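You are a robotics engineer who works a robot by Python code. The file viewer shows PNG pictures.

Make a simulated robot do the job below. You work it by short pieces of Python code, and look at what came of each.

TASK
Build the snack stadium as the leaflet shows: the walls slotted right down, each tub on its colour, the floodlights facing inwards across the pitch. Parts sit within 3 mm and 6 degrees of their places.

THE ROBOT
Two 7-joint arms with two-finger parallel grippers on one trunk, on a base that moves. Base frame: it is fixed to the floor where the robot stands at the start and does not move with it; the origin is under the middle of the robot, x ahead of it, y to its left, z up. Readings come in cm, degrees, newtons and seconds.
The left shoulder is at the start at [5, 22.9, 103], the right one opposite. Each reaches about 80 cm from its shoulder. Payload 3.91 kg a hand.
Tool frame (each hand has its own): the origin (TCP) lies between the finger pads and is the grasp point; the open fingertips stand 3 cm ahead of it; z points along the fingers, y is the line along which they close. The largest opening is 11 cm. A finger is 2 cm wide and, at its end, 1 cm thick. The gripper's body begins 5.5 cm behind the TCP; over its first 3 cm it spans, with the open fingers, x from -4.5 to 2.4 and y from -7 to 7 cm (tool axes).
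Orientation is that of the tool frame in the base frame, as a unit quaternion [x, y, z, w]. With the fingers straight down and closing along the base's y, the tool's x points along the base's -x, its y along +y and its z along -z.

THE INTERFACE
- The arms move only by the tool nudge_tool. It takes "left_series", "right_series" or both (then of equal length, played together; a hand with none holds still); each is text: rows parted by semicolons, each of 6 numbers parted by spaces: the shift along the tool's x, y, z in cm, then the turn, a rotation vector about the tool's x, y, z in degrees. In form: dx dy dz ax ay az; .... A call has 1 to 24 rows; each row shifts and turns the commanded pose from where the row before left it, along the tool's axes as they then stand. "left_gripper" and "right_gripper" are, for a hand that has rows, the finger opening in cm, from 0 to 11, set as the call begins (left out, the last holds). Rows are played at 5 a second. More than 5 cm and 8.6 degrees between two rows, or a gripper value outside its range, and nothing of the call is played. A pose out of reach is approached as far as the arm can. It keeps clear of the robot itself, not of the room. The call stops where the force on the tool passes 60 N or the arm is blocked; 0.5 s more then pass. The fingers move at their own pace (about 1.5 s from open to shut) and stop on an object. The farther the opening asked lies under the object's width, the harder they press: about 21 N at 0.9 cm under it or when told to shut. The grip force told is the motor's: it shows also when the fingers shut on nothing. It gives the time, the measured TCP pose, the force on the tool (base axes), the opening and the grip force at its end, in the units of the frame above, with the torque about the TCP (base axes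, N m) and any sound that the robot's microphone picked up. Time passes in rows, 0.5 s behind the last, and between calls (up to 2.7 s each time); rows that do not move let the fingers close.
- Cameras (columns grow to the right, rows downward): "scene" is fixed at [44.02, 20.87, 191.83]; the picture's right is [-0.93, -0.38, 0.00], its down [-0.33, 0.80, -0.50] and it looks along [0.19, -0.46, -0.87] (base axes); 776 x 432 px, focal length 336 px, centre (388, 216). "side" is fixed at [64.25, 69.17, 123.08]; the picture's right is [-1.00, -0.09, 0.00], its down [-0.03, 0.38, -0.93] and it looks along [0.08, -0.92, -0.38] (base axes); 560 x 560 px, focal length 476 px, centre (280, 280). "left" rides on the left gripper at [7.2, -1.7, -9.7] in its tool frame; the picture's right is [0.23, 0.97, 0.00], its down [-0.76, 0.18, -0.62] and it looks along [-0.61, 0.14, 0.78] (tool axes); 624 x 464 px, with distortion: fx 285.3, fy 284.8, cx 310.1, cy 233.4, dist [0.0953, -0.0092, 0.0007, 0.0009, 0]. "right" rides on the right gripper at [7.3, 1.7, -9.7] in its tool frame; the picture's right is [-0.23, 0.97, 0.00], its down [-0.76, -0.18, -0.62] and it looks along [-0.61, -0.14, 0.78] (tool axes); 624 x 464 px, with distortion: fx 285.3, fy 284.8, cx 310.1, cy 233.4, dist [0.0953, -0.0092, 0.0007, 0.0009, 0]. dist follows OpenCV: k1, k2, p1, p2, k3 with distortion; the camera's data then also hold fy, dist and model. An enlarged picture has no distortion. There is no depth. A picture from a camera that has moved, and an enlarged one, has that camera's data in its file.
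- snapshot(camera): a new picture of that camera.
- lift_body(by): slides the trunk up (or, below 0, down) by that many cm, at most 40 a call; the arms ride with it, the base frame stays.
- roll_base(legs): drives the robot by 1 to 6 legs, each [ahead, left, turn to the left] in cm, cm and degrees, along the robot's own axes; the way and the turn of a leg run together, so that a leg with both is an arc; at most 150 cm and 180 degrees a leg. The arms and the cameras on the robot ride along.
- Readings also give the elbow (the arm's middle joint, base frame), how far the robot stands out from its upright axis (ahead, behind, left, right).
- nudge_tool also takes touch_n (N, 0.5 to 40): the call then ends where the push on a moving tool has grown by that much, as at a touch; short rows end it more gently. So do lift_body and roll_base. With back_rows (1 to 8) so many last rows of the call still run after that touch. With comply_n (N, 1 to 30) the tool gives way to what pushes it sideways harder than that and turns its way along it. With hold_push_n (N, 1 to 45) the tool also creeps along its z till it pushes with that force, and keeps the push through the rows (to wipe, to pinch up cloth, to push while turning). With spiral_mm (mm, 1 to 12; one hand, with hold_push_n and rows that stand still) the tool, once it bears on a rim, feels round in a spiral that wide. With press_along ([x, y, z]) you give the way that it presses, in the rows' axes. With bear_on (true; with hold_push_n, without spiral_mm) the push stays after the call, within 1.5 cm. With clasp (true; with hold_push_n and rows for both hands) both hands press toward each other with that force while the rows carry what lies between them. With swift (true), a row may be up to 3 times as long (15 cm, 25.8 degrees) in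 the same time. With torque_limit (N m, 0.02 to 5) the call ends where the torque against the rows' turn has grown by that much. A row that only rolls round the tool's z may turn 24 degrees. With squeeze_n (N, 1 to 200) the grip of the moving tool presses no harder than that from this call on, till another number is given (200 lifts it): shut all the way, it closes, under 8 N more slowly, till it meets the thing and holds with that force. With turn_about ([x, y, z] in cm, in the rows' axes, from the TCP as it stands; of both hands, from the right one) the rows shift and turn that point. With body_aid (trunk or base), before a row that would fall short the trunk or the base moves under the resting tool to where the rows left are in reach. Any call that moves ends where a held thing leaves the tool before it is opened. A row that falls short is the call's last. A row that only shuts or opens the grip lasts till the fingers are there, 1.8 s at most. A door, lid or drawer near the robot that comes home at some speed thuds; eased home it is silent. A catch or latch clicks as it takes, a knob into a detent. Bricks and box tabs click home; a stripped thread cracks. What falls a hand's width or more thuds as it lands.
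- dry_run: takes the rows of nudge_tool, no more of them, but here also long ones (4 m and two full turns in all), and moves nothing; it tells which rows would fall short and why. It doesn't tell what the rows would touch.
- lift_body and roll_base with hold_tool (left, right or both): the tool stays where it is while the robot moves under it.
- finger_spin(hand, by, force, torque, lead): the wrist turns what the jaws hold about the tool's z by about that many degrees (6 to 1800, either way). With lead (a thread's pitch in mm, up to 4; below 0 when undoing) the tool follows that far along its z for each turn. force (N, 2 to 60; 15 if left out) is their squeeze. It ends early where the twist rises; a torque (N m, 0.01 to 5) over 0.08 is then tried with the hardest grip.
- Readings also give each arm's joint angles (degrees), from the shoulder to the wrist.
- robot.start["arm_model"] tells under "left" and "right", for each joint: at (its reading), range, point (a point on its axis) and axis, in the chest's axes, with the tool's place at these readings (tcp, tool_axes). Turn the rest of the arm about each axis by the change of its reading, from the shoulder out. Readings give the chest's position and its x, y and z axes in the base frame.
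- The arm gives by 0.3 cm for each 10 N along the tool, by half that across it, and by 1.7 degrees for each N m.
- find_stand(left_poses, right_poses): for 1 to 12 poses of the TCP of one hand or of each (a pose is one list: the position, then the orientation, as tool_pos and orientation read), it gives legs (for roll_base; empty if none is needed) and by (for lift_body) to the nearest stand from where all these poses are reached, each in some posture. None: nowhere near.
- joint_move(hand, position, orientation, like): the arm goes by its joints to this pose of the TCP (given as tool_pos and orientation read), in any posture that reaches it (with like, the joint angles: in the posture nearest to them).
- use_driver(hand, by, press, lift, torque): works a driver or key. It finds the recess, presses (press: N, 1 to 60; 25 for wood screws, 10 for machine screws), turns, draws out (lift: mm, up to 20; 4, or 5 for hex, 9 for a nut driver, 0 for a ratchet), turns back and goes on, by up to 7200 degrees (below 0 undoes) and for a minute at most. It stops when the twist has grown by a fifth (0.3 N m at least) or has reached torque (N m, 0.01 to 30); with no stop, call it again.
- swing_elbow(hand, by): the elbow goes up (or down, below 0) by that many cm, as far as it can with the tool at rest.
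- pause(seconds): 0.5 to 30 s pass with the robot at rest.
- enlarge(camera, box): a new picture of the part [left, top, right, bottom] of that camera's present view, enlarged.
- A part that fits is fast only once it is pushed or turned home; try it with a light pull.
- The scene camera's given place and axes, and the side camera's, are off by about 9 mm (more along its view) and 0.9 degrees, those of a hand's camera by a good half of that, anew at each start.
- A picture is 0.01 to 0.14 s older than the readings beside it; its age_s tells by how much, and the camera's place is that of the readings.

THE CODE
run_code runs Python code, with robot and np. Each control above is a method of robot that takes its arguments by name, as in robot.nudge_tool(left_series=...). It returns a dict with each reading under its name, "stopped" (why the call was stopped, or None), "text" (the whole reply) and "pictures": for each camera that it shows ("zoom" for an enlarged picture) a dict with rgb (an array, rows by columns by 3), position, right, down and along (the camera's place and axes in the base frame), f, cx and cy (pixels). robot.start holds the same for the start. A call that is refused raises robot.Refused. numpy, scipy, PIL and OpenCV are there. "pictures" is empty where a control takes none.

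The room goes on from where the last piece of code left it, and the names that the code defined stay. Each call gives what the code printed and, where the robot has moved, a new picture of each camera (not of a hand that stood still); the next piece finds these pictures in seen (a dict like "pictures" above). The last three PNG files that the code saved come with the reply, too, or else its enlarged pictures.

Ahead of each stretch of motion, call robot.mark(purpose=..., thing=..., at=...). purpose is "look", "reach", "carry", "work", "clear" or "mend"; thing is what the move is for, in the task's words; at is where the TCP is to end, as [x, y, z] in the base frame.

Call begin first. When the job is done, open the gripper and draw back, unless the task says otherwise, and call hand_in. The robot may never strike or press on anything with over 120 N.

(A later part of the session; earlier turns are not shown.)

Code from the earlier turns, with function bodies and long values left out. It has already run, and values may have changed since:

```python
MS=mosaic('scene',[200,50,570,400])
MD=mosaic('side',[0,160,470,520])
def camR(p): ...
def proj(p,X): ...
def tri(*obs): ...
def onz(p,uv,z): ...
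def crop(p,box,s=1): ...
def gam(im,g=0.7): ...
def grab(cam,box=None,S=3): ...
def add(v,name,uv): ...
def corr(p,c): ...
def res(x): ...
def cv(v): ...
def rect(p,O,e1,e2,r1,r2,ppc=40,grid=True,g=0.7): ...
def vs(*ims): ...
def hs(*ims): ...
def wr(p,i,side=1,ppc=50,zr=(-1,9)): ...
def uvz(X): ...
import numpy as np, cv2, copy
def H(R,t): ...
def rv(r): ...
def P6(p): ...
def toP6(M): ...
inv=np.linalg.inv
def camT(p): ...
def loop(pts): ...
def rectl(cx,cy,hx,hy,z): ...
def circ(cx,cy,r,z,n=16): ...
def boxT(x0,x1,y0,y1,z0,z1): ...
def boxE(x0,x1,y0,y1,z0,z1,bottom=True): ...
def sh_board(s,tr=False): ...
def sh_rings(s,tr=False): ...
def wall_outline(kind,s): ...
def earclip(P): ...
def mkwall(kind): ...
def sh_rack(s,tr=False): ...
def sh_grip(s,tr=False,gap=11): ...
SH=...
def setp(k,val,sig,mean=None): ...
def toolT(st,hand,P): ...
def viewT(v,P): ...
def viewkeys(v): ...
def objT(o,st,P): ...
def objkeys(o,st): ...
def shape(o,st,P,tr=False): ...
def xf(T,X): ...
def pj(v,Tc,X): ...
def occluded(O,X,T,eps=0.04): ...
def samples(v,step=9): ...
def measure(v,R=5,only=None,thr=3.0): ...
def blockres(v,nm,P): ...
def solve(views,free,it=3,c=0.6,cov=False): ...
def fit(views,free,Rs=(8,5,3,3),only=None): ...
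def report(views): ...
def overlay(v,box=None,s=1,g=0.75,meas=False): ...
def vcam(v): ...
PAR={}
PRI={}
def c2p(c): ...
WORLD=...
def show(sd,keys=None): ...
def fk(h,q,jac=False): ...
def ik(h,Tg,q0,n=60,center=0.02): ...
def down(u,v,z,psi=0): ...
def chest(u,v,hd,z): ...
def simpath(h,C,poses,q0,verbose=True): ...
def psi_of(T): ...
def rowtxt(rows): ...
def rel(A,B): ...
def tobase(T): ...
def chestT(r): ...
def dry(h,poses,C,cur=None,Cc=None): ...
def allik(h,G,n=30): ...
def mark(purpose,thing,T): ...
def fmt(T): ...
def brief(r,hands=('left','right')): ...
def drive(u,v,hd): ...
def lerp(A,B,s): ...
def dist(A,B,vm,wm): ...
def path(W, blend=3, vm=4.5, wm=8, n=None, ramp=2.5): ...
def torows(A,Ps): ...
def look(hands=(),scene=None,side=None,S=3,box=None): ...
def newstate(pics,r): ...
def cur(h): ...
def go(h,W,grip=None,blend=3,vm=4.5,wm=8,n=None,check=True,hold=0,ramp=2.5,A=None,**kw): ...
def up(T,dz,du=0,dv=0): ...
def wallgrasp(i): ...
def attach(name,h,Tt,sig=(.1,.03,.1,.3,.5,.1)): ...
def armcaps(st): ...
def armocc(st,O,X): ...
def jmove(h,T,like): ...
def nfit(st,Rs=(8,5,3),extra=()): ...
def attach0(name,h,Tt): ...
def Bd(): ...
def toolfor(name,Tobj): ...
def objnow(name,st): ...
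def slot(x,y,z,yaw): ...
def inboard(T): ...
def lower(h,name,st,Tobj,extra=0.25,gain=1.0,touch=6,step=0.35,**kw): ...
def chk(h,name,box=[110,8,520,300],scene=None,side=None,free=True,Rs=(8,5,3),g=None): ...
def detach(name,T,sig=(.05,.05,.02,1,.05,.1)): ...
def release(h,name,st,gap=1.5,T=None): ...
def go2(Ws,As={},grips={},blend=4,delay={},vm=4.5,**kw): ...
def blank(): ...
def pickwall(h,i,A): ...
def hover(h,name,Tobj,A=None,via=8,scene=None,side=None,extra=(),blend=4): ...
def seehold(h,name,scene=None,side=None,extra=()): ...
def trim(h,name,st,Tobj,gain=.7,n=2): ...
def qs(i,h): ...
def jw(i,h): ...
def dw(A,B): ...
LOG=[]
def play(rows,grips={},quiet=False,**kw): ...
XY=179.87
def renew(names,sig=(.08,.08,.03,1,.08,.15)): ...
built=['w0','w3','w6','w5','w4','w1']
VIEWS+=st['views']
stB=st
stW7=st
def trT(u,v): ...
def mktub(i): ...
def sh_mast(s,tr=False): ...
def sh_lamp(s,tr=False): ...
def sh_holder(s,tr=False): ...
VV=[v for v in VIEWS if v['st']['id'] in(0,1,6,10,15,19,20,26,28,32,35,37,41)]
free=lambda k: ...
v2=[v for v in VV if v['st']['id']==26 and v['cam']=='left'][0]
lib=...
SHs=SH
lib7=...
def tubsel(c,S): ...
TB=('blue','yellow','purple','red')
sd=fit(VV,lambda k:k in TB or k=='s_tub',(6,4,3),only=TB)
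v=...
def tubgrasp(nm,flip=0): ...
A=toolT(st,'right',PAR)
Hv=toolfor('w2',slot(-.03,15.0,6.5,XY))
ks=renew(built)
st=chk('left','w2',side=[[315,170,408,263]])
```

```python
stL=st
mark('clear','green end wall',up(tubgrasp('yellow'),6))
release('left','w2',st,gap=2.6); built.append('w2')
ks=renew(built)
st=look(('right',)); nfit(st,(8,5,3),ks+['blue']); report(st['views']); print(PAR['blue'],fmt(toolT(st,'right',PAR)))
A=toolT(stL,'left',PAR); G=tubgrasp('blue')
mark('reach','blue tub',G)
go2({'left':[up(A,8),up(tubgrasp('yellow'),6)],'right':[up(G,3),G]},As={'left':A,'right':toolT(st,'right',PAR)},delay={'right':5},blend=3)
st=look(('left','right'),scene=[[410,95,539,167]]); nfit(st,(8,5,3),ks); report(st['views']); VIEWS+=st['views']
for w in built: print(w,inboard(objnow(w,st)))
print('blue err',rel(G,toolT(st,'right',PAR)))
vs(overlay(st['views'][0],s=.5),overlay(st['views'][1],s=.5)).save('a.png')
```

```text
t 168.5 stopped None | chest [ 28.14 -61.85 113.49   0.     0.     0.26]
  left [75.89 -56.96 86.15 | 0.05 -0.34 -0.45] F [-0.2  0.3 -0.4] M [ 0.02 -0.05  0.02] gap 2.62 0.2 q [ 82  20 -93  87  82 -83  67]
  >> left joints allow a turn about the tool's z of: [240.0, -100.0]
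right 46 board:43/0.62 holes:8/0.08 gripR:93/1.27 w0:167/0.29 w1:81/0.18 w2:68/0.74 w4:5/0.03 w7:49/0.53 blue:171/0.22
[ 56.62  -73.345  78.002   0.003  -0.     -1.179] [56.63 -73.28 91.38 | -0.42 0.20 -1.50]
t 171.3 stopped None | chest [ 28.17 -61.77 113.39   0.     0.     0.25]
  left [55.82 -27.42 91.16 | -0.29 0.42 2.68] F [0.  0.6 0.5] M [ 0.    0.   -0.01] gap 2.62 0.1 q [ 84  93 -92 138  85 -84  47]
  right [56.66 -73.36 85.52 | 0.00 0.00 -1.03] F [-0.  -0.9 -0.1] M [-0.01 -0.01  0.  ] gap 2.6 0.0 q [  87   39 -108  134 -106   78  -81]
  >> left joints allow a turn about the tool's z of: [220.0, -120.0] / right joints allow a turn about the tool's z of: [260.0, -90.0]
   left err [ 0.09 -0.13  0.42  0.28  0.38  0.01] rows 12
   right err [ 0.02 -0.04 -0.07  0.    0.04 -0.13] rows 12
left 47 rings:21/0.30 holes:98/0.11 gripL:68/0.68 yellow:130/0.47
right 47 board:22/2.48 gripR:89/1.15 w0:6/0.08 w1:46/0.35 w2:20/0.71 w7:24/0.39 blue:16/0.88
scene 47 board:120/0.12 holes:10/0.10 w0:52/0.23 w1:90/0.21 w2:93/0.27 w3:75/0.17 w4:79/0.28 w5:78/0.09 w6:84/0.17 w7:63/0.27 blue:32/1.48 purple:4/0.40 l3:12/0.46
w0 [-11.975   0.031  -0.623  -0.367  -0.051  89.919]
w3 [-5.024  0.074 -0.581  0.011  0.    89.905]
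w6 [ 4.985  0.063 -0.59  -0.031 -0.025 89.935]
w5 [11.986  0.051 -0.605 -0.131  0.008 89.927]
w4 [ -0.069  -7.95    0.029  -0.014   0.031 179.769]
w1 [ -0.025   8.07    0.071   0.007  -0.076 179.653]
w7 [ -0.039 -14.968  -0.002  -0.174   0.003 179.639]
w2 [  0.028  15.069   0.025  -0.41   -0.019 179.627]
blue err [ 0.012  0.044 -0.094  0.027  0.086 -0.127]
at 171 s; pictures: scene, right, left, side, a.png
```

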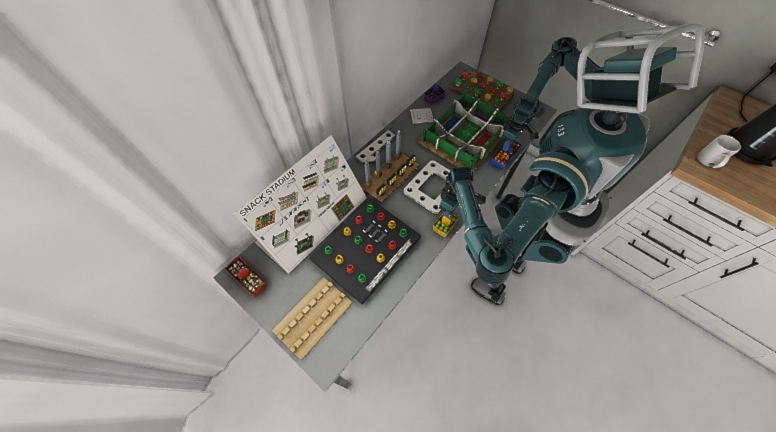

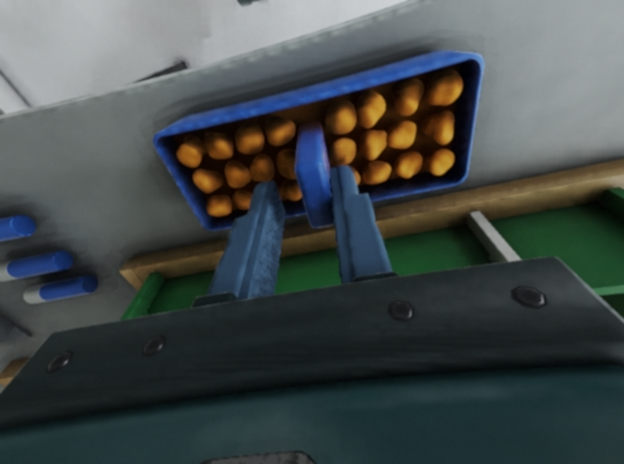

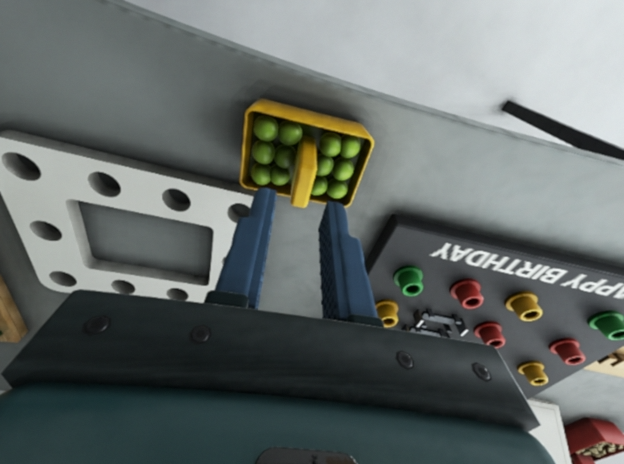

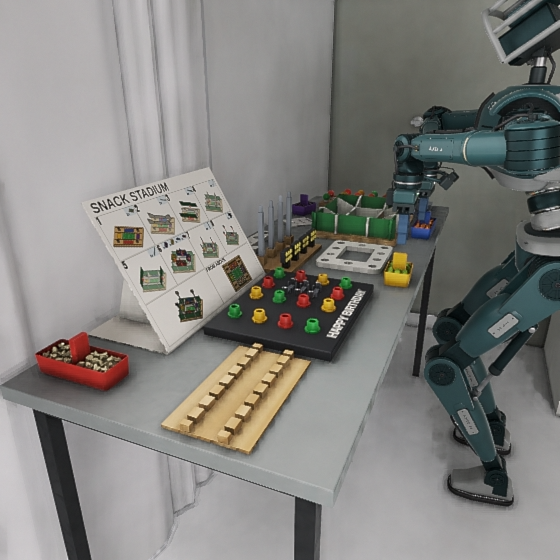

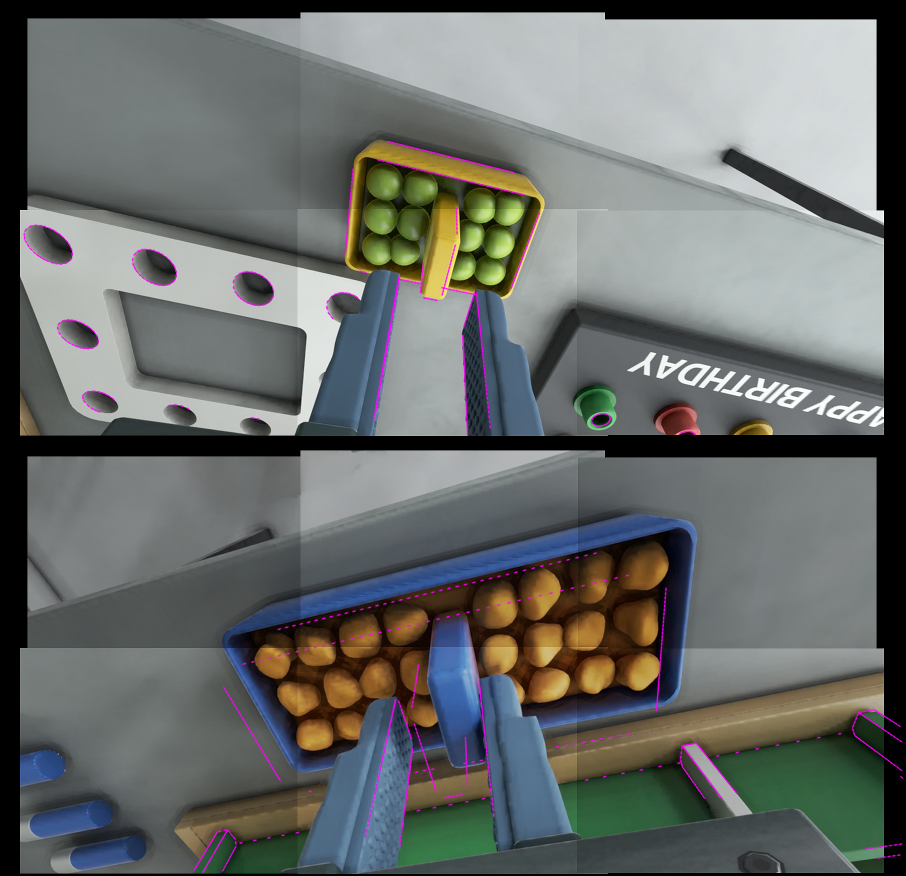

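```python
s2=look((),scene=[[470,115,550,187]],side=[[385,180,460,255]])
hs(overlay(s2['views'][0],s=2),overlay(s2['views'][1],s=2)).save('b.png')
print(LOG[-1]['rows']['right'].round(2)); print(LOG[-1]['r']['text'])
```

```text
[[ 0.    0.    0.    0.    0.    0.  ]
 [ 0.    0.    0.    0.    0.    0.  ]
 [ 0.    0.    0.    0.    0.    0.  ]
 [ 0.    0.    0.    0.    0.    0.  ]
 [ 0.    0.    0.    0.    0.    0.  ]
 [-0.01 -0.03  2.94 -0.32 -0.16 -0.25]
 [-0.   -0.01  2.94 -0.09 -0.05 -0.07]
 [ 0.    0.    0.    0.    0.    0.  ]
 [ 0.    0.    0.    0.    0.    0.  ]
 [ 0.    0.    0.    0.    0.    0.  ]
 [ 0.    0.    0.    0.    0.    0.  ]
 [ 0.    0.    0.    0.    0.    0.  ]]
time_s: 171.3
left_tool_pos: [44.99, -42.94, 91.16]
left_orientation: [0.129, 0.992, -0.002, -0.004]
left_ft_force: [0.2, 0.6, 0.5]
left_moment: [0.0, 0.0, -0.01]
left_finger_gap: 2.62
left_grip_force: 0.1
left_joint angles: [83.9, 93.0, -91.9, 137.5, 84.9, -84.4, 47.1]
left_elbow: [29.19, -17.39, 113.18]
right_tool_pos: [31.98, -87.0, 85.52]
right_orientation: [0.161, 0.987, 0.0, 0.0]
right_ft_force: [-0.3, -0.9, -0.1]
right_moment: [-0.01, -0.01, 0.0]
right_finger_gap: 2.6
right_grip_force: 0.0
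right_joint angles: [87.0, 39.0, -107.5, 134.3, -105.5, 77.9, -81.4]
right_elbow: [24.82, -115.58, 111.61]
left joints allow a turn about the tool's z of: [220.0, -120.0]
right joints allow a turn about the tool's z of: [260.0, -90.0]
trunk travel left (down, up): [-35.5, 14.8]
robot x, y, heading: [7.99, -67.25, -17.1]
stands out: [36.7, 29.5, 60.2, 47.5]
chest position: [8.29, -67.38, 113.39]
chest axes: [[0.955, -0.2965, 0.0], [0.2965, 0.955, 0.0], [0.0, 0.0, 1.0]]
at 171 s; pictures: b.png
```

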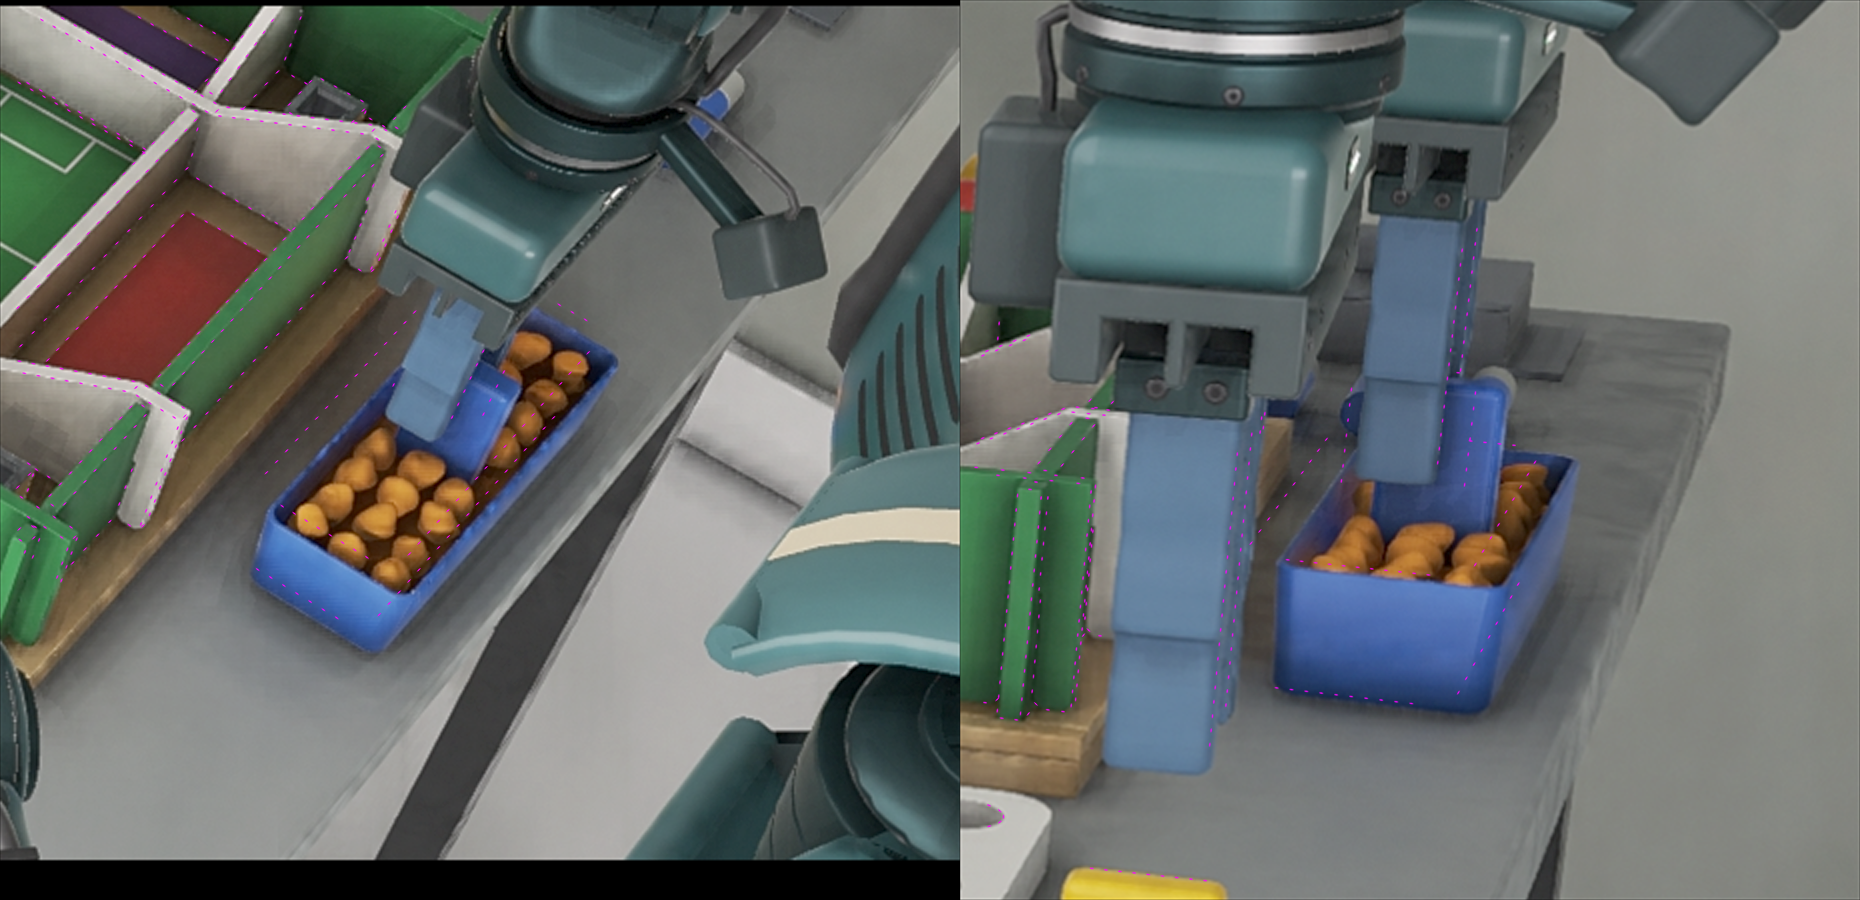

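```python
p=PAR['blue'].copy(); p[0]-=1.1; p[1]+=.72
kb=detach('blue',P6(p),(1,1,.02,.05,.05,5))
for s_ in(st,s2): s_['world']['blue']=dict(WORLD['blue'])
for v in s2['views']: v['st']=st; st['views'].append(v)
fit(st['views'][1:],lambda k:k==kb,(25,18,12,8),only=['blue']); nfit(st,(6,4,3),[kb]); report(st['views']); print(PAR[kb],fmt(toolT(st,'right',PAR)))
print(rel(tubgrasp('blue'),toolT(st,'right',PAR)))
hs(overlay(st['views'][1],[350,50,1500,800],.8),overlay(st['views'][4],s=1.3)).save('a.png')
```

```text
left 47 rings:21/0.30 holes:98/0.11 gripL:68/0.68 yellow:130/0.48
right 47 board:22/1.59 gripR:89/1.15 w0:5/0.21 w1:56/0.42 w2:18/0.77 w7:23/0.48 blue:186/0.46
scene 47 board:120/0.12 holes:10/0.10 w0:52/0.22 w1:89/0.21 w2:93/0.27 w3:76/0.17 w4:78/0.28 w5:77/0.10 w6:85/0.16 w7:65/0.25 blue:54/0.18 purple:4/0.40 l3:12/0.46
scene 47 board:53/0.11 w0:51/0.25 w1:21/0.25 w2:5/0.26 w3:35/0.18 w4:44/0.28 w7:7/0.15 blue:61/0.22
side 47 board:2/0.57 holes:5/0.08 gripL:24/2.48 gripR:18/0.49 w0:27/0.30 w1:2/0.55 w2:6/1.28 w7:3/0.50 blue:50/0.39 yellow:7/0.02
[ 55.675 -72.654  77.992   0.05    0.008  -1.179] [56.61 -73.30 85.64 | -0.19 0.04 -1.02]
[-0.945 -0.625 -0.148  0.193  0.035 -0.16 ]
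at 171 s; pictures: a.png
```

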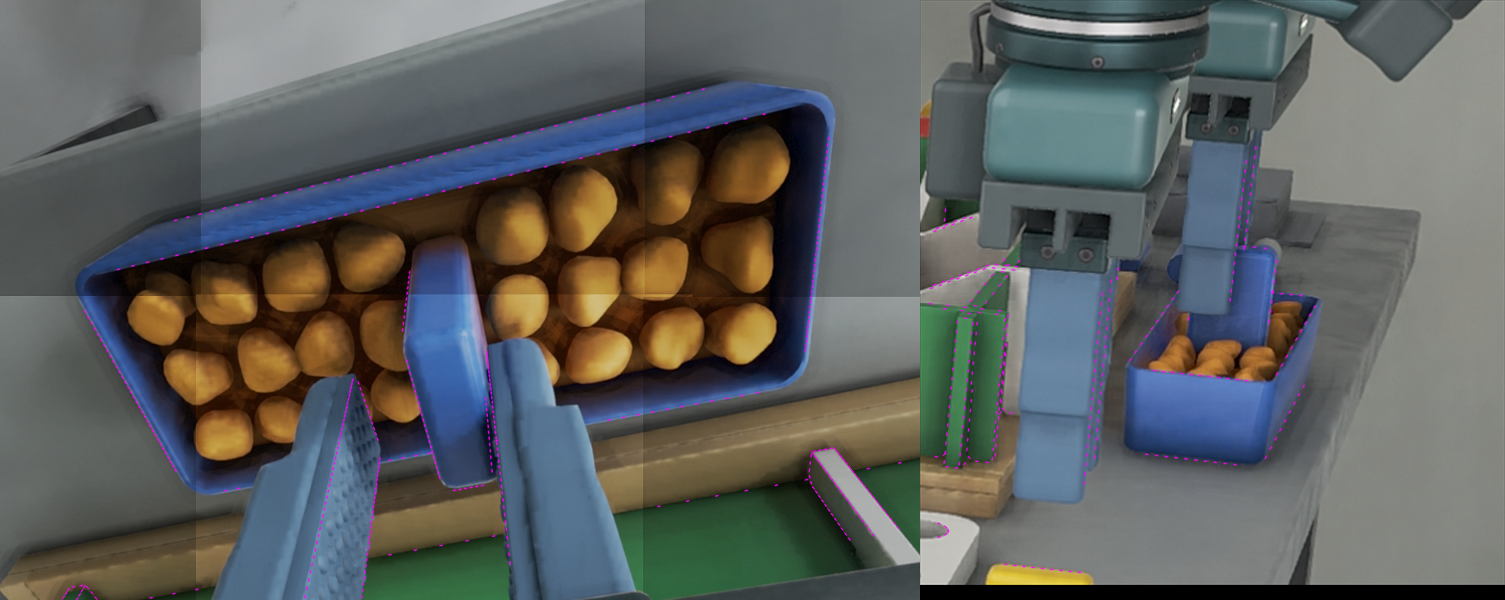

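```python
stY=st
G=tubgrasp('blue'); mark('mend','blue tub',G)
go('right',[G],A=toolT(st,'right',PAR),n=4,check=False)
st=look(('right',),box=[110,8,520,300]); nfit(st,(8,5,3)); report(st['views']); T=toolT(st,'right',PAR); err=rel(G,T); print(err)
if abs(err[1])<.3 and abs(err[0])<.4:
    play({'right':[np.zeros(6)]},{'right':0}); attach0('blue','right',T)
blank()
```

```text
t 172.4 stopped None | chest [ 28.18 -61.77 113.39   0.     0.     0.26]
  right [55.85 -72.53 85.48 | 0.00 0.00 -1.03] F [-0.3  0.3 -0.1] M [0.01 0.01 0.01] gap 2.6 0.1 q [  86   37 -108  135 -106   78  -79]
  >> right joints allow a turn about the tool's z of: [260.0, -100.0]
  now [55.74 -72.60 85.55 | 0.01 -0.04 -1.03] err(tool) [-0.067  0.054 -0.059 -0.008 -0.039 -0.149] rows 4
right 49 board:19/0.68 gripR:91/0.80 w1:35/0.28 w7:17/0.45 blue:181/0.31
[-0.135  0.143 -0.038  0.011 -0.092 -0.208]
t 173.2 stopped None | chest [ 28.17 -61.77 113.39   0.     0.     0.26]
  right [55.85 -72.58 85.48 | 0.30 0.28 -1.03] F [-0.1  0.6  0.2] M [ 0.03 -0.02  0.  ] gap 1.16 20.9 q [  86   37 -107  135 -106   78  -79]
  >> right joints allow a turn about the tool's z of: [260.0, -100.0]
h_blue_50 [ 0.148  0.    -7.538  0.    -0.1    0.   ]
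at 173 s; pictures: scene, right, side
```

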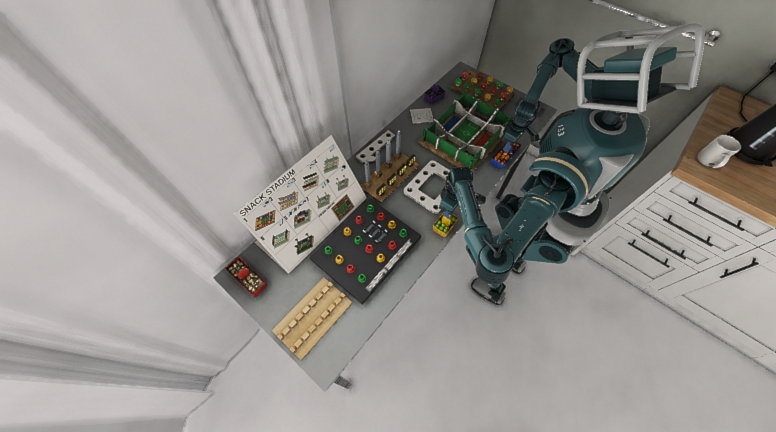

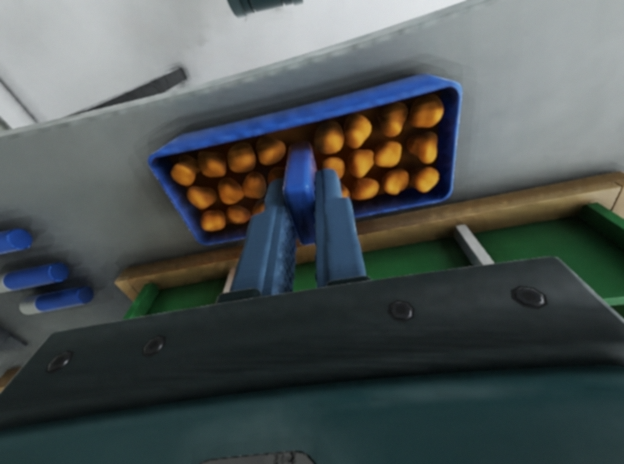

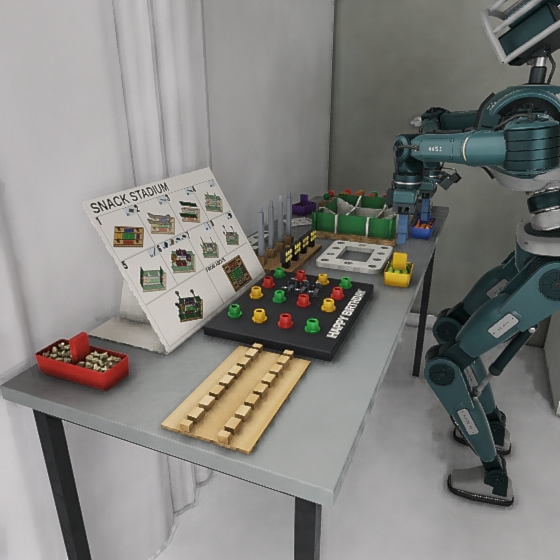

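```python
Hv=toolfor('blue',slot(8.48,.05,6.6,179.9)); mark('carry','blue tub',up(Hv,-6.6))
go('right',[up(T,11.5),up(Hv,3),Hv],A=T,blend=3,vm=3.2)
ks=[WORLD[w]['key'] for w in built]
st=seehold('right','blue',scene=[[410,80,539,152]],side=[[310,160,403,253]],extra=ks)
for w in built: print(w,inboard(objnow(w,st)))
overlay(st['views'][0],s=.6).save('a.png'); hs(overlay(st['views'][1]),overlay(st['views'][2])).save('b.png')
```

```text
t 176.6 stopped None | chest [ 28.09 -61.9  113.67  -0.     0.01   0.26]
  right [84.41 -72.01 93.74 | 0.32 0.17 -0.45] F [ 0.1  0.8 -1. ] M [ 0.    0.   -0.01] gap 1.15 21.1 q [  92   20  -95   68  -86   86 -131]
  >> right joints allow a turn about the tool's z of: [300.0, -40.0]
  now [84.41 -72.06 93.75 | 0.25 0.13 -0.49] err(tool) [-0.124 -0.209  0.014 -0.26   0.204  0.321] rows 15
right 50 board:243/0.35 gripR:74/1.61 w1:43/0.10 w2:26/0.54 w4:78/0.22 w5:123/0.34 w6:246/0.35 w7:56/0.50 blue:160/0.27 purple:6/0.42
scene 50 board:93/0.18 w0:42/0.22 w1:88/0.18 w2:62/0.42 w3:63/0.18 w4:60/0.25 w5:44/0.13 w6:86/0.26 w7:82/0.50 blue:58/0.50 purple:35/0.34
side 50 board:8/0.25 holes:64/0.09 gripR:20/0.86 w0:27/0.16 w1:2/0.05 w2:66/0.33 w3:49/0.10 w4:7/0.10 w5:35/0.22 w6:57/0.18 w7:5/0.73 blue:53/0.19 purple:6/0.48 l3:22/0.49
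h_blue_50 [ 0.138  0.022 -7.469  0.265  0.06   0.091] n [-0.008  0.056  0.035 -0.065 -0.003 -0.046]
blue in board [  8.596  -0.082   6.621  -0.06   -0.041 179.715]
w0 [-11.989   0.045  -0.621  -0.236  -0.078  89.937]
w3 [-5.024  0.072 -0.591  0.029 -0.011 89.906]
w6 [ 4.969  0.146 -0.595  0.086 -0.103 89.919]
w5 [11.999  0.046 -0.594 -0.272 -0.045 89.931]
w4 [ -0.066  -7.969   0.011  -0.117   0.026 179.779]
w1 [ -0.044   8.032   0.027  -0.012   0.028 179.822]
w7 [ -0.084 -14.845   0.021  -1.555   0.007 179.915]
w2 [  0.044  15.037  -0.008   0.045   0.135 179.838]
at 177 s; pictures: scene, right, side, a.png, b.png
```

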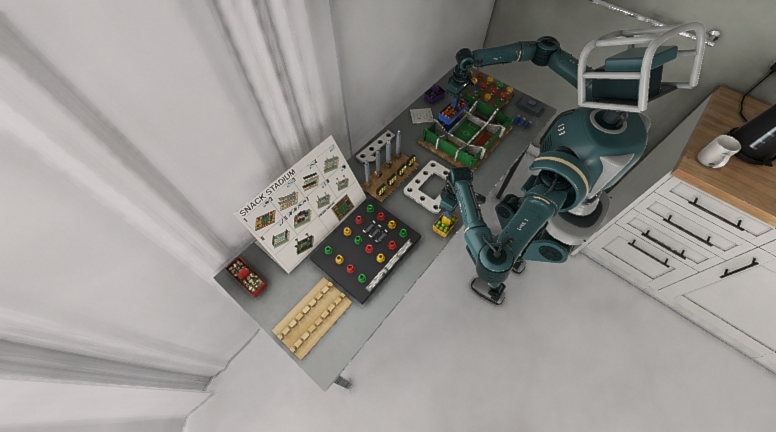

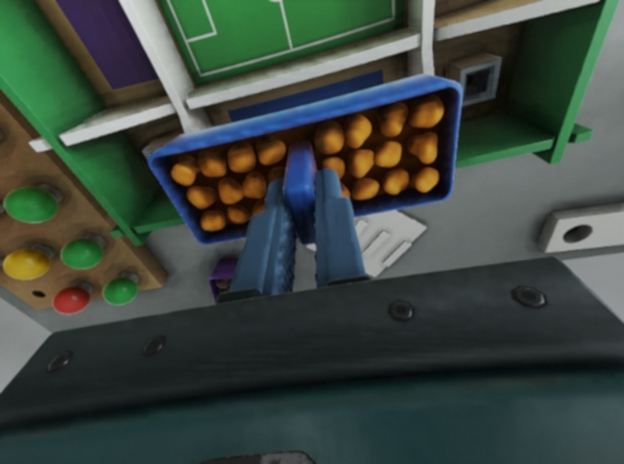

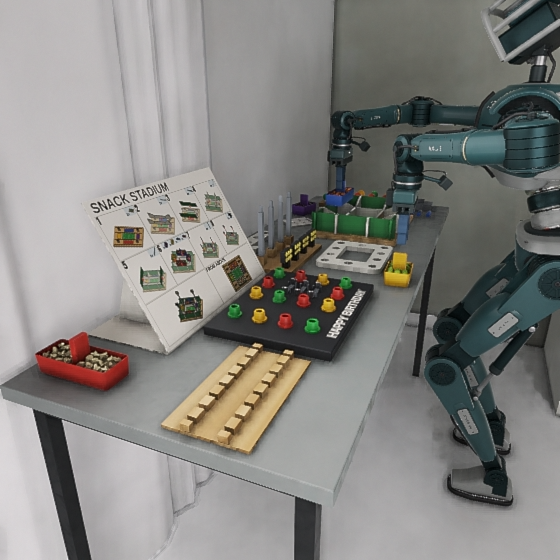

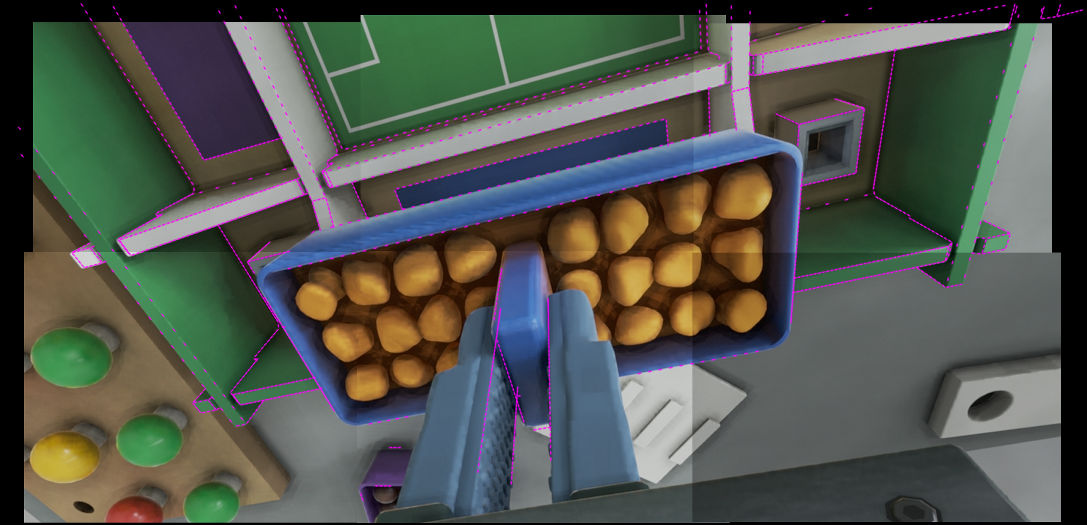

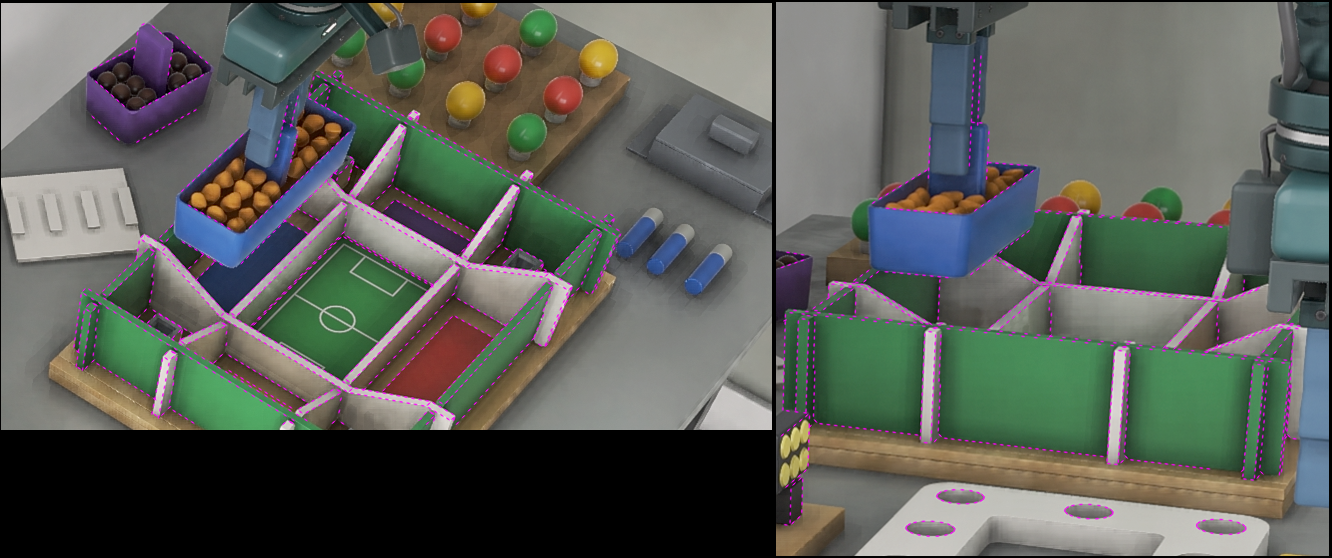

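```python
lower('right','blue',st,slot(8.48,.03,0,179.85),gain=.55,step=.45,touch=5,extra=.3)
st=chk('right','blue',scene=[[410,80,539,152]],box=[10,8,614,300]); vs(overlay(st['views'][0],s=.55),overlay(st['views'][1],s=1.3)).save('a.png')
```

```text
t 180.8 stopped stopped in row 16 (right hand): the force on the tool changed by as much as was asked; the commanded pose now lies on the row's line, as far along as the tool got | chest [ 28.08 -61.9  113.67   0.     0.     0.26]
  right [84.31 -72.04 86.92 | 0.30 0.28 -0.45] F [-0.3  0.1  0.2] M [0.   0.05 0.01] gap 1.15 21.3 q [  86   19  -98   67  -90   80 -131]
  >> right joints allow a turn about the tool's z of: [300.0, -40.0] / stopped in row 16 (right hand): the force on the tool changed by as much as was asked; the commanded pose now lies on the row's line, as far along as the tool got
right 51 board:275/0.45 gripR:65/1.84 w1:130/0.17 w2:6/0.14 w4:161/0.33 w5:190/0.36 w6:212/0.35 w7:27/0.60 blue:129/0.17
scene 51 board:87/0.25 w0:43/0.23 w1:86/0.17 w2:62/0.40 w3:63/0.17 w4:63/0.25 w5:54/0.11 w6:69/0.25 w7:61/0.48 blue:31/0.32 purple:36/0.36
h_blue_51 [ 0.137  0.009 -7.471 -0.262  0.096  0.229] n [-0.061 -0.019 -0.069 -0.087 -0.084 -0.04 ]
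blue in board [  8.428  -0.129  -0.006  -0.545  -0.106 179.856]
at 181 s; pictures: scene, right, side, a.png
```

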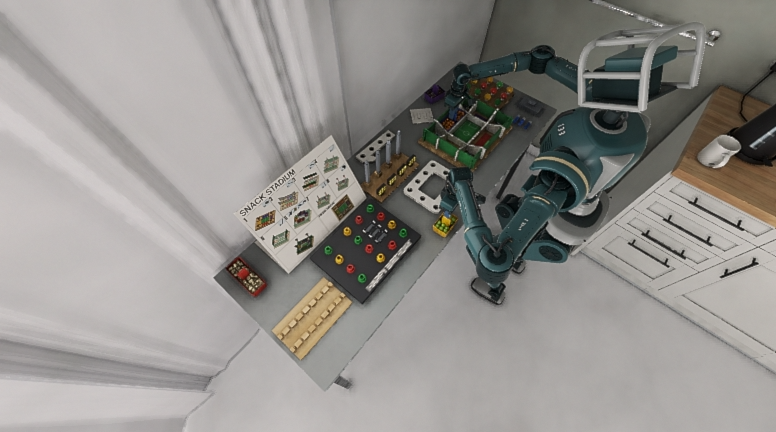

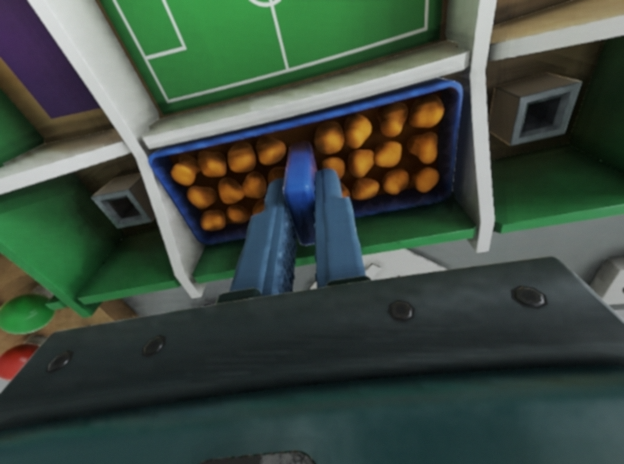

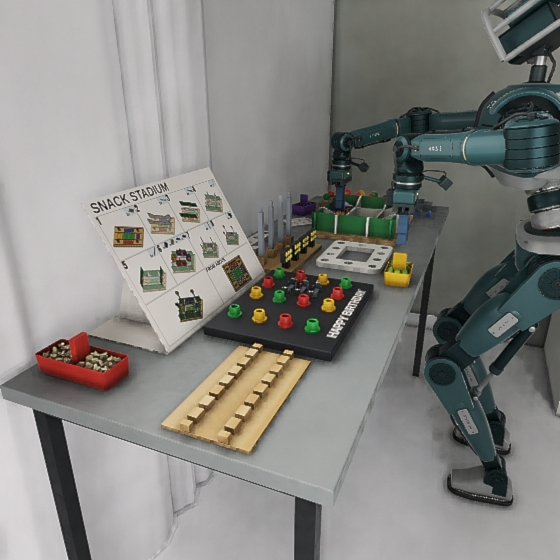

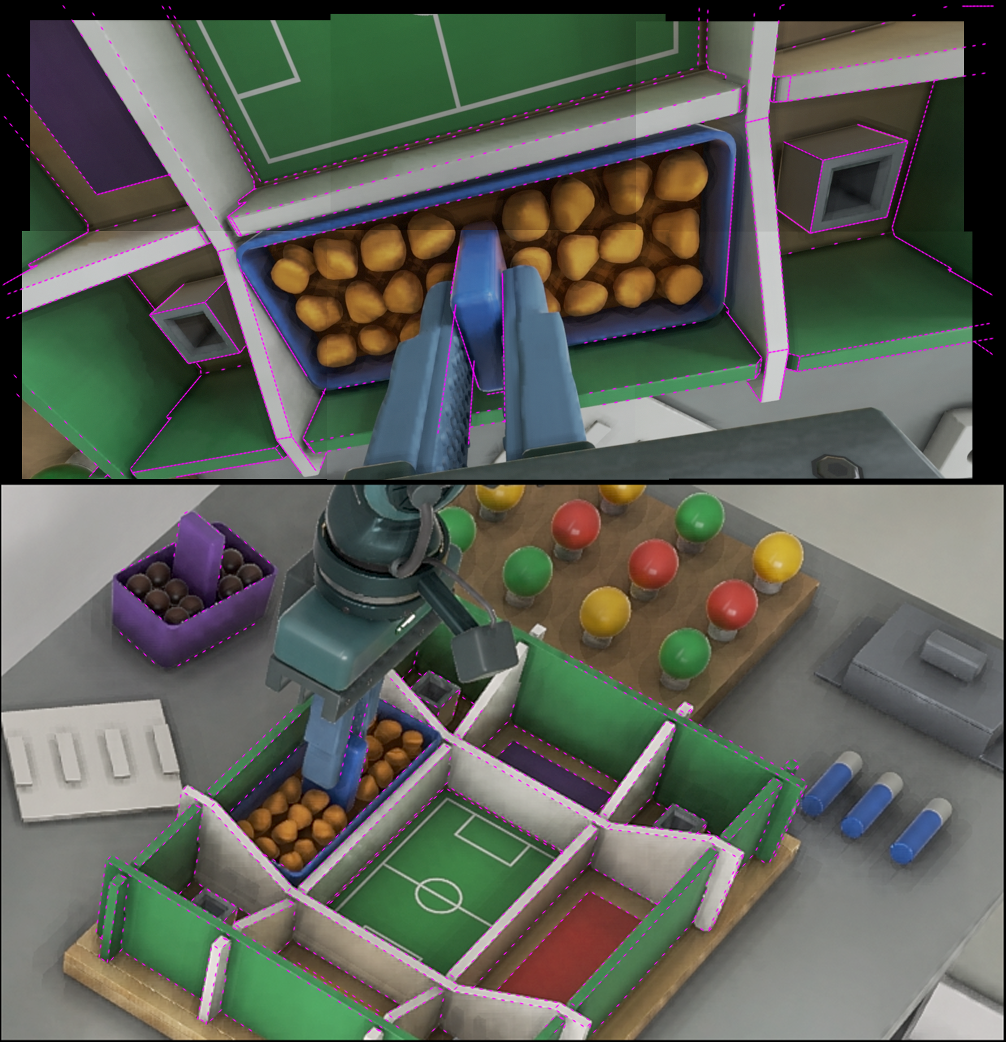

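```python
SP=chest(32,-62,22,113.5); C=chest(28.15,-61.8,.26,113.5)
Tp=C@inv(SP)@up(tubgrasp('purple'),8); print(fmt(Tp)); mark('clear','blue tub',Tp)
T=objnow('blue',st); p=toP6(T); p[3:5]=0; p[2]=Bd()[2,3]
release('right','blue',st,gap=3.2,T=P6(p)); PRI[WORLD['blue']['key']][1][:]=[.1,.1,.03,.2,.2,.5]
A=toolT(st,'right',PAR)
go('right',[up(A,7.5),Tp],A=A,blend=2.5)
st=look(('left',)); nfit(st,(8,5,3),['yellow']); report(st['views']); print(PAR['yellow'])
G=tubgrasp('yellow'); mark('reach','yellow tub',G)
go('left',[up(G,3.8),G],A=toolT(st,'left',PAR),grip=3.2,vm=1.2,blend=1)
st=look(('left',),box=[110,8,520,300]); nfit(st,(8,5,3)); report(st['views']); T=toolT(st,'left',PAR); err=rel(G,T); print(err)
overlay(st['views'][0],s=.6).save('a.png')
```

```text
[84.82 -106.76 93.51 | 0.00 0.00 -35.38]
t 181.3 stopped None | chest [ 28.09 -61.9  113.67   0.     0.     0.26]
  right [84.31 -72.05 86.92 | 0.06 0.36 -0.56] F [-0.3  0.6 -0.6] M [-0.01 -0.03 -0.02] gap 3.16 0.0 q [  86   19  -98   67  -90   80 -131]
  >> right joints allow a turn about the tool's z of: [300.0, -40.0]
t 184.1 stopped None | chest [ 28.14 -61.7  113.     0.     0.01   0.26]
  right [84.75 -106.75 93.55 | -0.05 -0.41 -35.32] F [ 0.3  0.2 -0.8] M [0.01 0.03 0.01] gap 3.16 0.1 q [  92   50  -95   55  -87   88 -140]
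  >> right joints allow a turn about the tool's z of: [310.0, -30.0]
  now [84.78 -106.76 93.62 | -0.02 -0.33 -35.34] err(tool) [ 0.038 -0.028 -0.109  0.025 -0.333 -0.042] rows 12
left 52 rings:19/0.30 holes:99/0.14 gripL:68/0.64 yellow:135/0.27
[ 55.969 -27.161  78.003  -0.001  -0.002   2.594]
t 185.8 stopped None | chest [ 28.13 -61.7  113.     0.     0.     0.26]
  left [56.06 -27.09 85.49 | 0.00 0.00 2.68] F [ 0.3 -1.2  0.8] M [-0.01 -0.    0.  ] gap 3.23 0.1 q [ 77  91 -97 135  76 -76  48]
  >> left joints allow a turn about the tool's z of: [220.0, -120.0]
  now [56.10 -27.13 85.51 | 0.01 0.02 2.77] err(tool) [-0.128  0.027 -0.003 -0.006  0.016 -0.177] rows 7
left 53 holes:29/0.12 gripL:74/0.49 yellow:160/0.54
[-0.069  0.073  0.008 -0.013  0.061 -0.191]
at 186 s; pictures: scene, right, left, side, a.png
```

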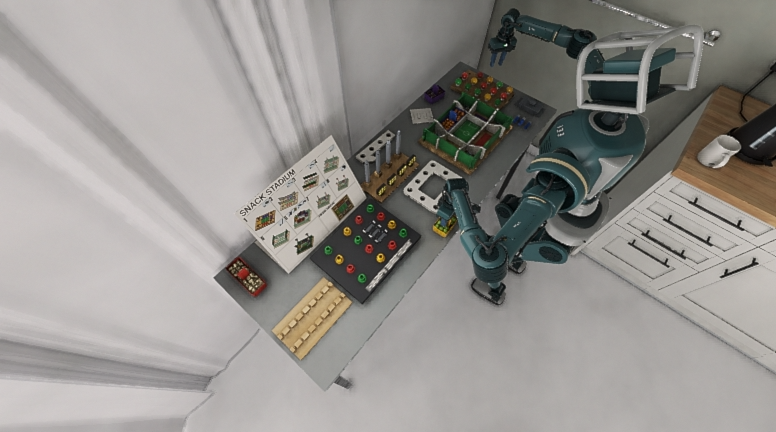

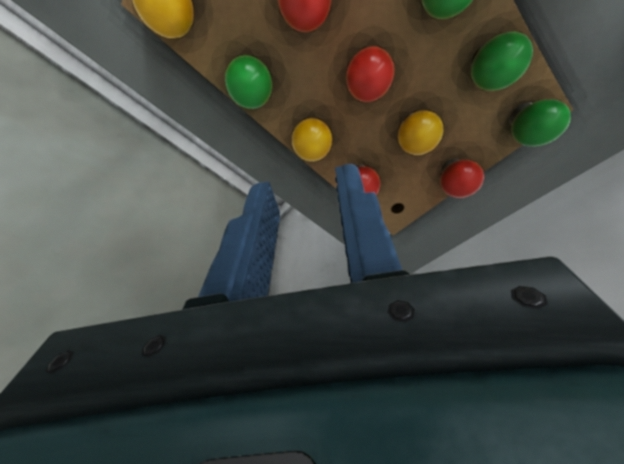

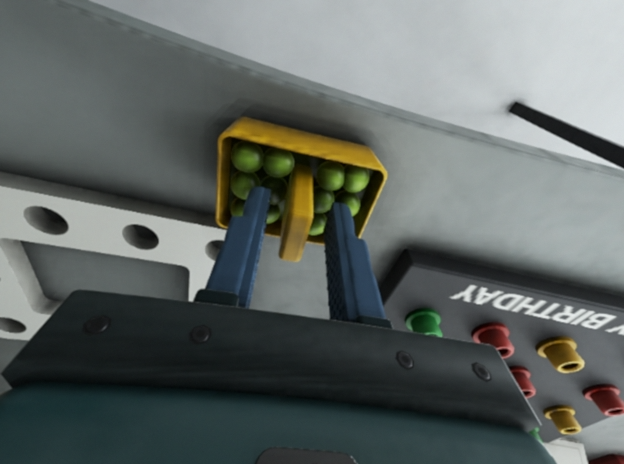

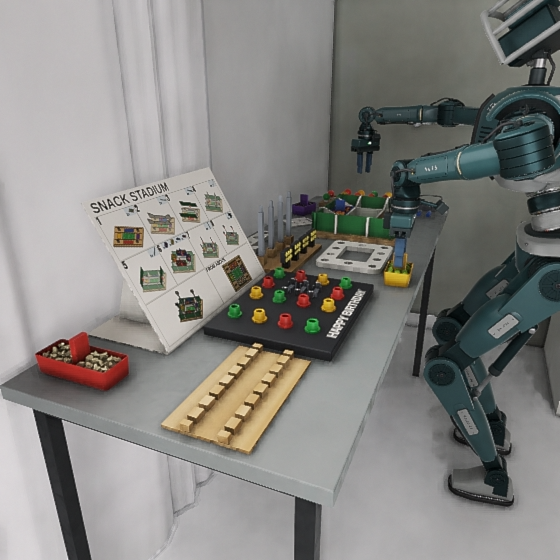

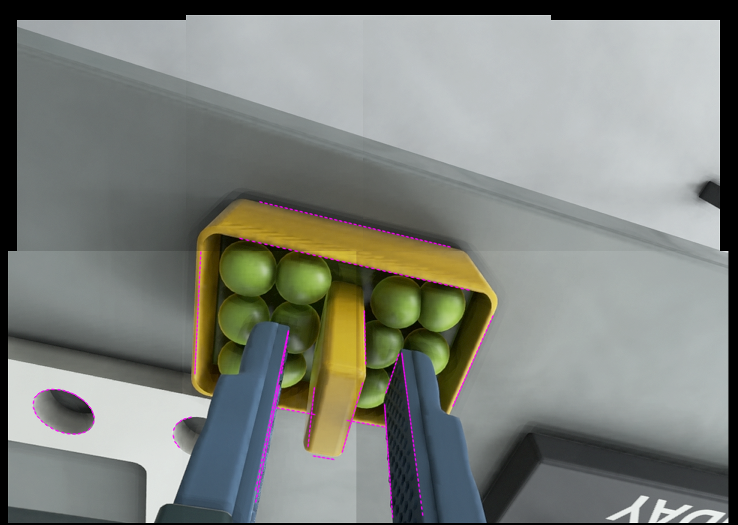

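```python
PAR['s_tub'][[0,1,2,3,6,8]]=[3.0,7.5,4.5,3.58,.54,.2]
play({'left':[np.zeros(6)]},{'left':0}); k=attach0('yellow','left',T); PRI[k][1][1]=.02
Hv=toolfor('yellow',slot(-.02,11.54,6.6,89.85)); mark('carry','yellow tub',up(Hv,-6.6))
go('left',[up(T,11),up(Hv,2.5),Hv],A=T,blend=3,vm=3.2)
def renewall():
    ks=renew(built,(.06,.06,.02,.6,.05,.12)); kb=detach('board',Bd(),(.03,.03,.005,.003,.003,.05)); return ks+[kb]
ks=renewall()
st=seehold('left','yellow',scene=[[400,95,529,167]],side=[[315,170,408,263]],extra=ks+[WORLD['blue']['key']])
print(PAR[ks[-1]],PAR['board'])
for w in built+['blue']: print(w,inboard(objnow(w,st)))
overlay(st['views'][0],s=.6).save('a.png'); hs(overlay(st['views'][1]),overlay(st['views'][2])).save('b.png')
```

```text
t 186.6 stopped None | chest [ 28.12 -61.7  113.     0.     0.     0.26]
  left [56.05 -27.08 85.50 | 0.00 0.00 2.68] F [ 0.4 -0.1  0. ] M [0.02 0.01 0.  ] gap 1.18 20.6 q [ 77  91 -97 135  76 -76  48]
  >> left joints allow a turn about the tool's z of: [220.0, -120.0]
h_yellow_54 [ 0.061  0.    -7.492  0.     0.063  0.   ]
t 190.6 stopped None | chest [ 28.2  -61.82 113.35  -0.     0.01   0.26]
  left [75.76 -60.66 93.73 | -0.19 0.13 -90.48] F [ 1.   0.4 -0.5] M [-0.01 -0.01  0.  ] gap 1.18 20.7 q [ 88  14 -88  84  88 -91 -20]
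  >> left joints allow a turn about the tool's z of: [150.0, -190.0]
  now [75.68 -60.64 93.69 | -0.17 0.12 -90.49] err(tool) [-0.223  0.015  0.027  0.146  0.071  0.27 ] rows 18
left 54 board:177/0.17 gripL:69/0.81 w0:189/0.31 w1:180/0.24 w2:191/0.15 w3:91/0.24 w4:21/0.07 w5:137/0.13 w6:52/0.44 blue:33/0.11 yellow:141/0.22 purple:1/1.70
scene 54 board:42/0.13 holes:7/0.07 w0:33/0.19 w1:18/0.26 w2:27/0.17 w3:41/0.17 w4:39/0.27 w5:45/0.14 w6:4/0.21 w7:59/0.47 blue:3/0.22 purple:7/2.24 l2:5/0.25 l3:26/0.43
side 54 board:12/0.52 holes:130/0.08 gripL:31/0.37 w0:44/0.13 w1:4/0.20 w2:64/0.38 w3:60/0.09 w4:8/0.15 w5:37/0.15 w6:33/0.14 w7:2/1.40 blue:12/0.14 yellow:50/0.51
h_yellow_54 [ 0.03  -0.003 -7.481 -0.226  0.344 -0.044] n [ 0.03  -0.065 -0.023  0.092 -0.006 -0.005]
yellow in board [-0.115 11.336  6.611  0.013  0.217 89.571]
[ 75.681 -71.902  79.622  -0.011   0.021  -0.1  ] [ 75.67  -71.891  79.626  -0.011   0.021  -0.07 ]
w0 [-12.031   0.082  -0.615   0.     -0.051  89.93 ]
w3 [-5.033  0.073 -0.588 -0.022 -0.028 89.938]
w6 [ 4.976  0.076 -0.592 -0.113 -0.093 89.961]
w5 [11.98   0.068 -0.591 -0.178 -0.053 89.982]
w4 [ -0.071  -7.941   0.015  -0.232   0.021 179.818]
w1 [ -0.055   8.039   0.042   0.131   0.03  179.826]
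w7 [ -0.063 -14.861   0.028  -0.988   0.007 179.936]
w2 [  0.013  15.05    0.     -0.016   0.139 179.792]
blue [  8.411  -0.122   0.014  -0.016   0.153 179.546]
at 191 s; pictures: scene, left, side, a.png, b.png
```

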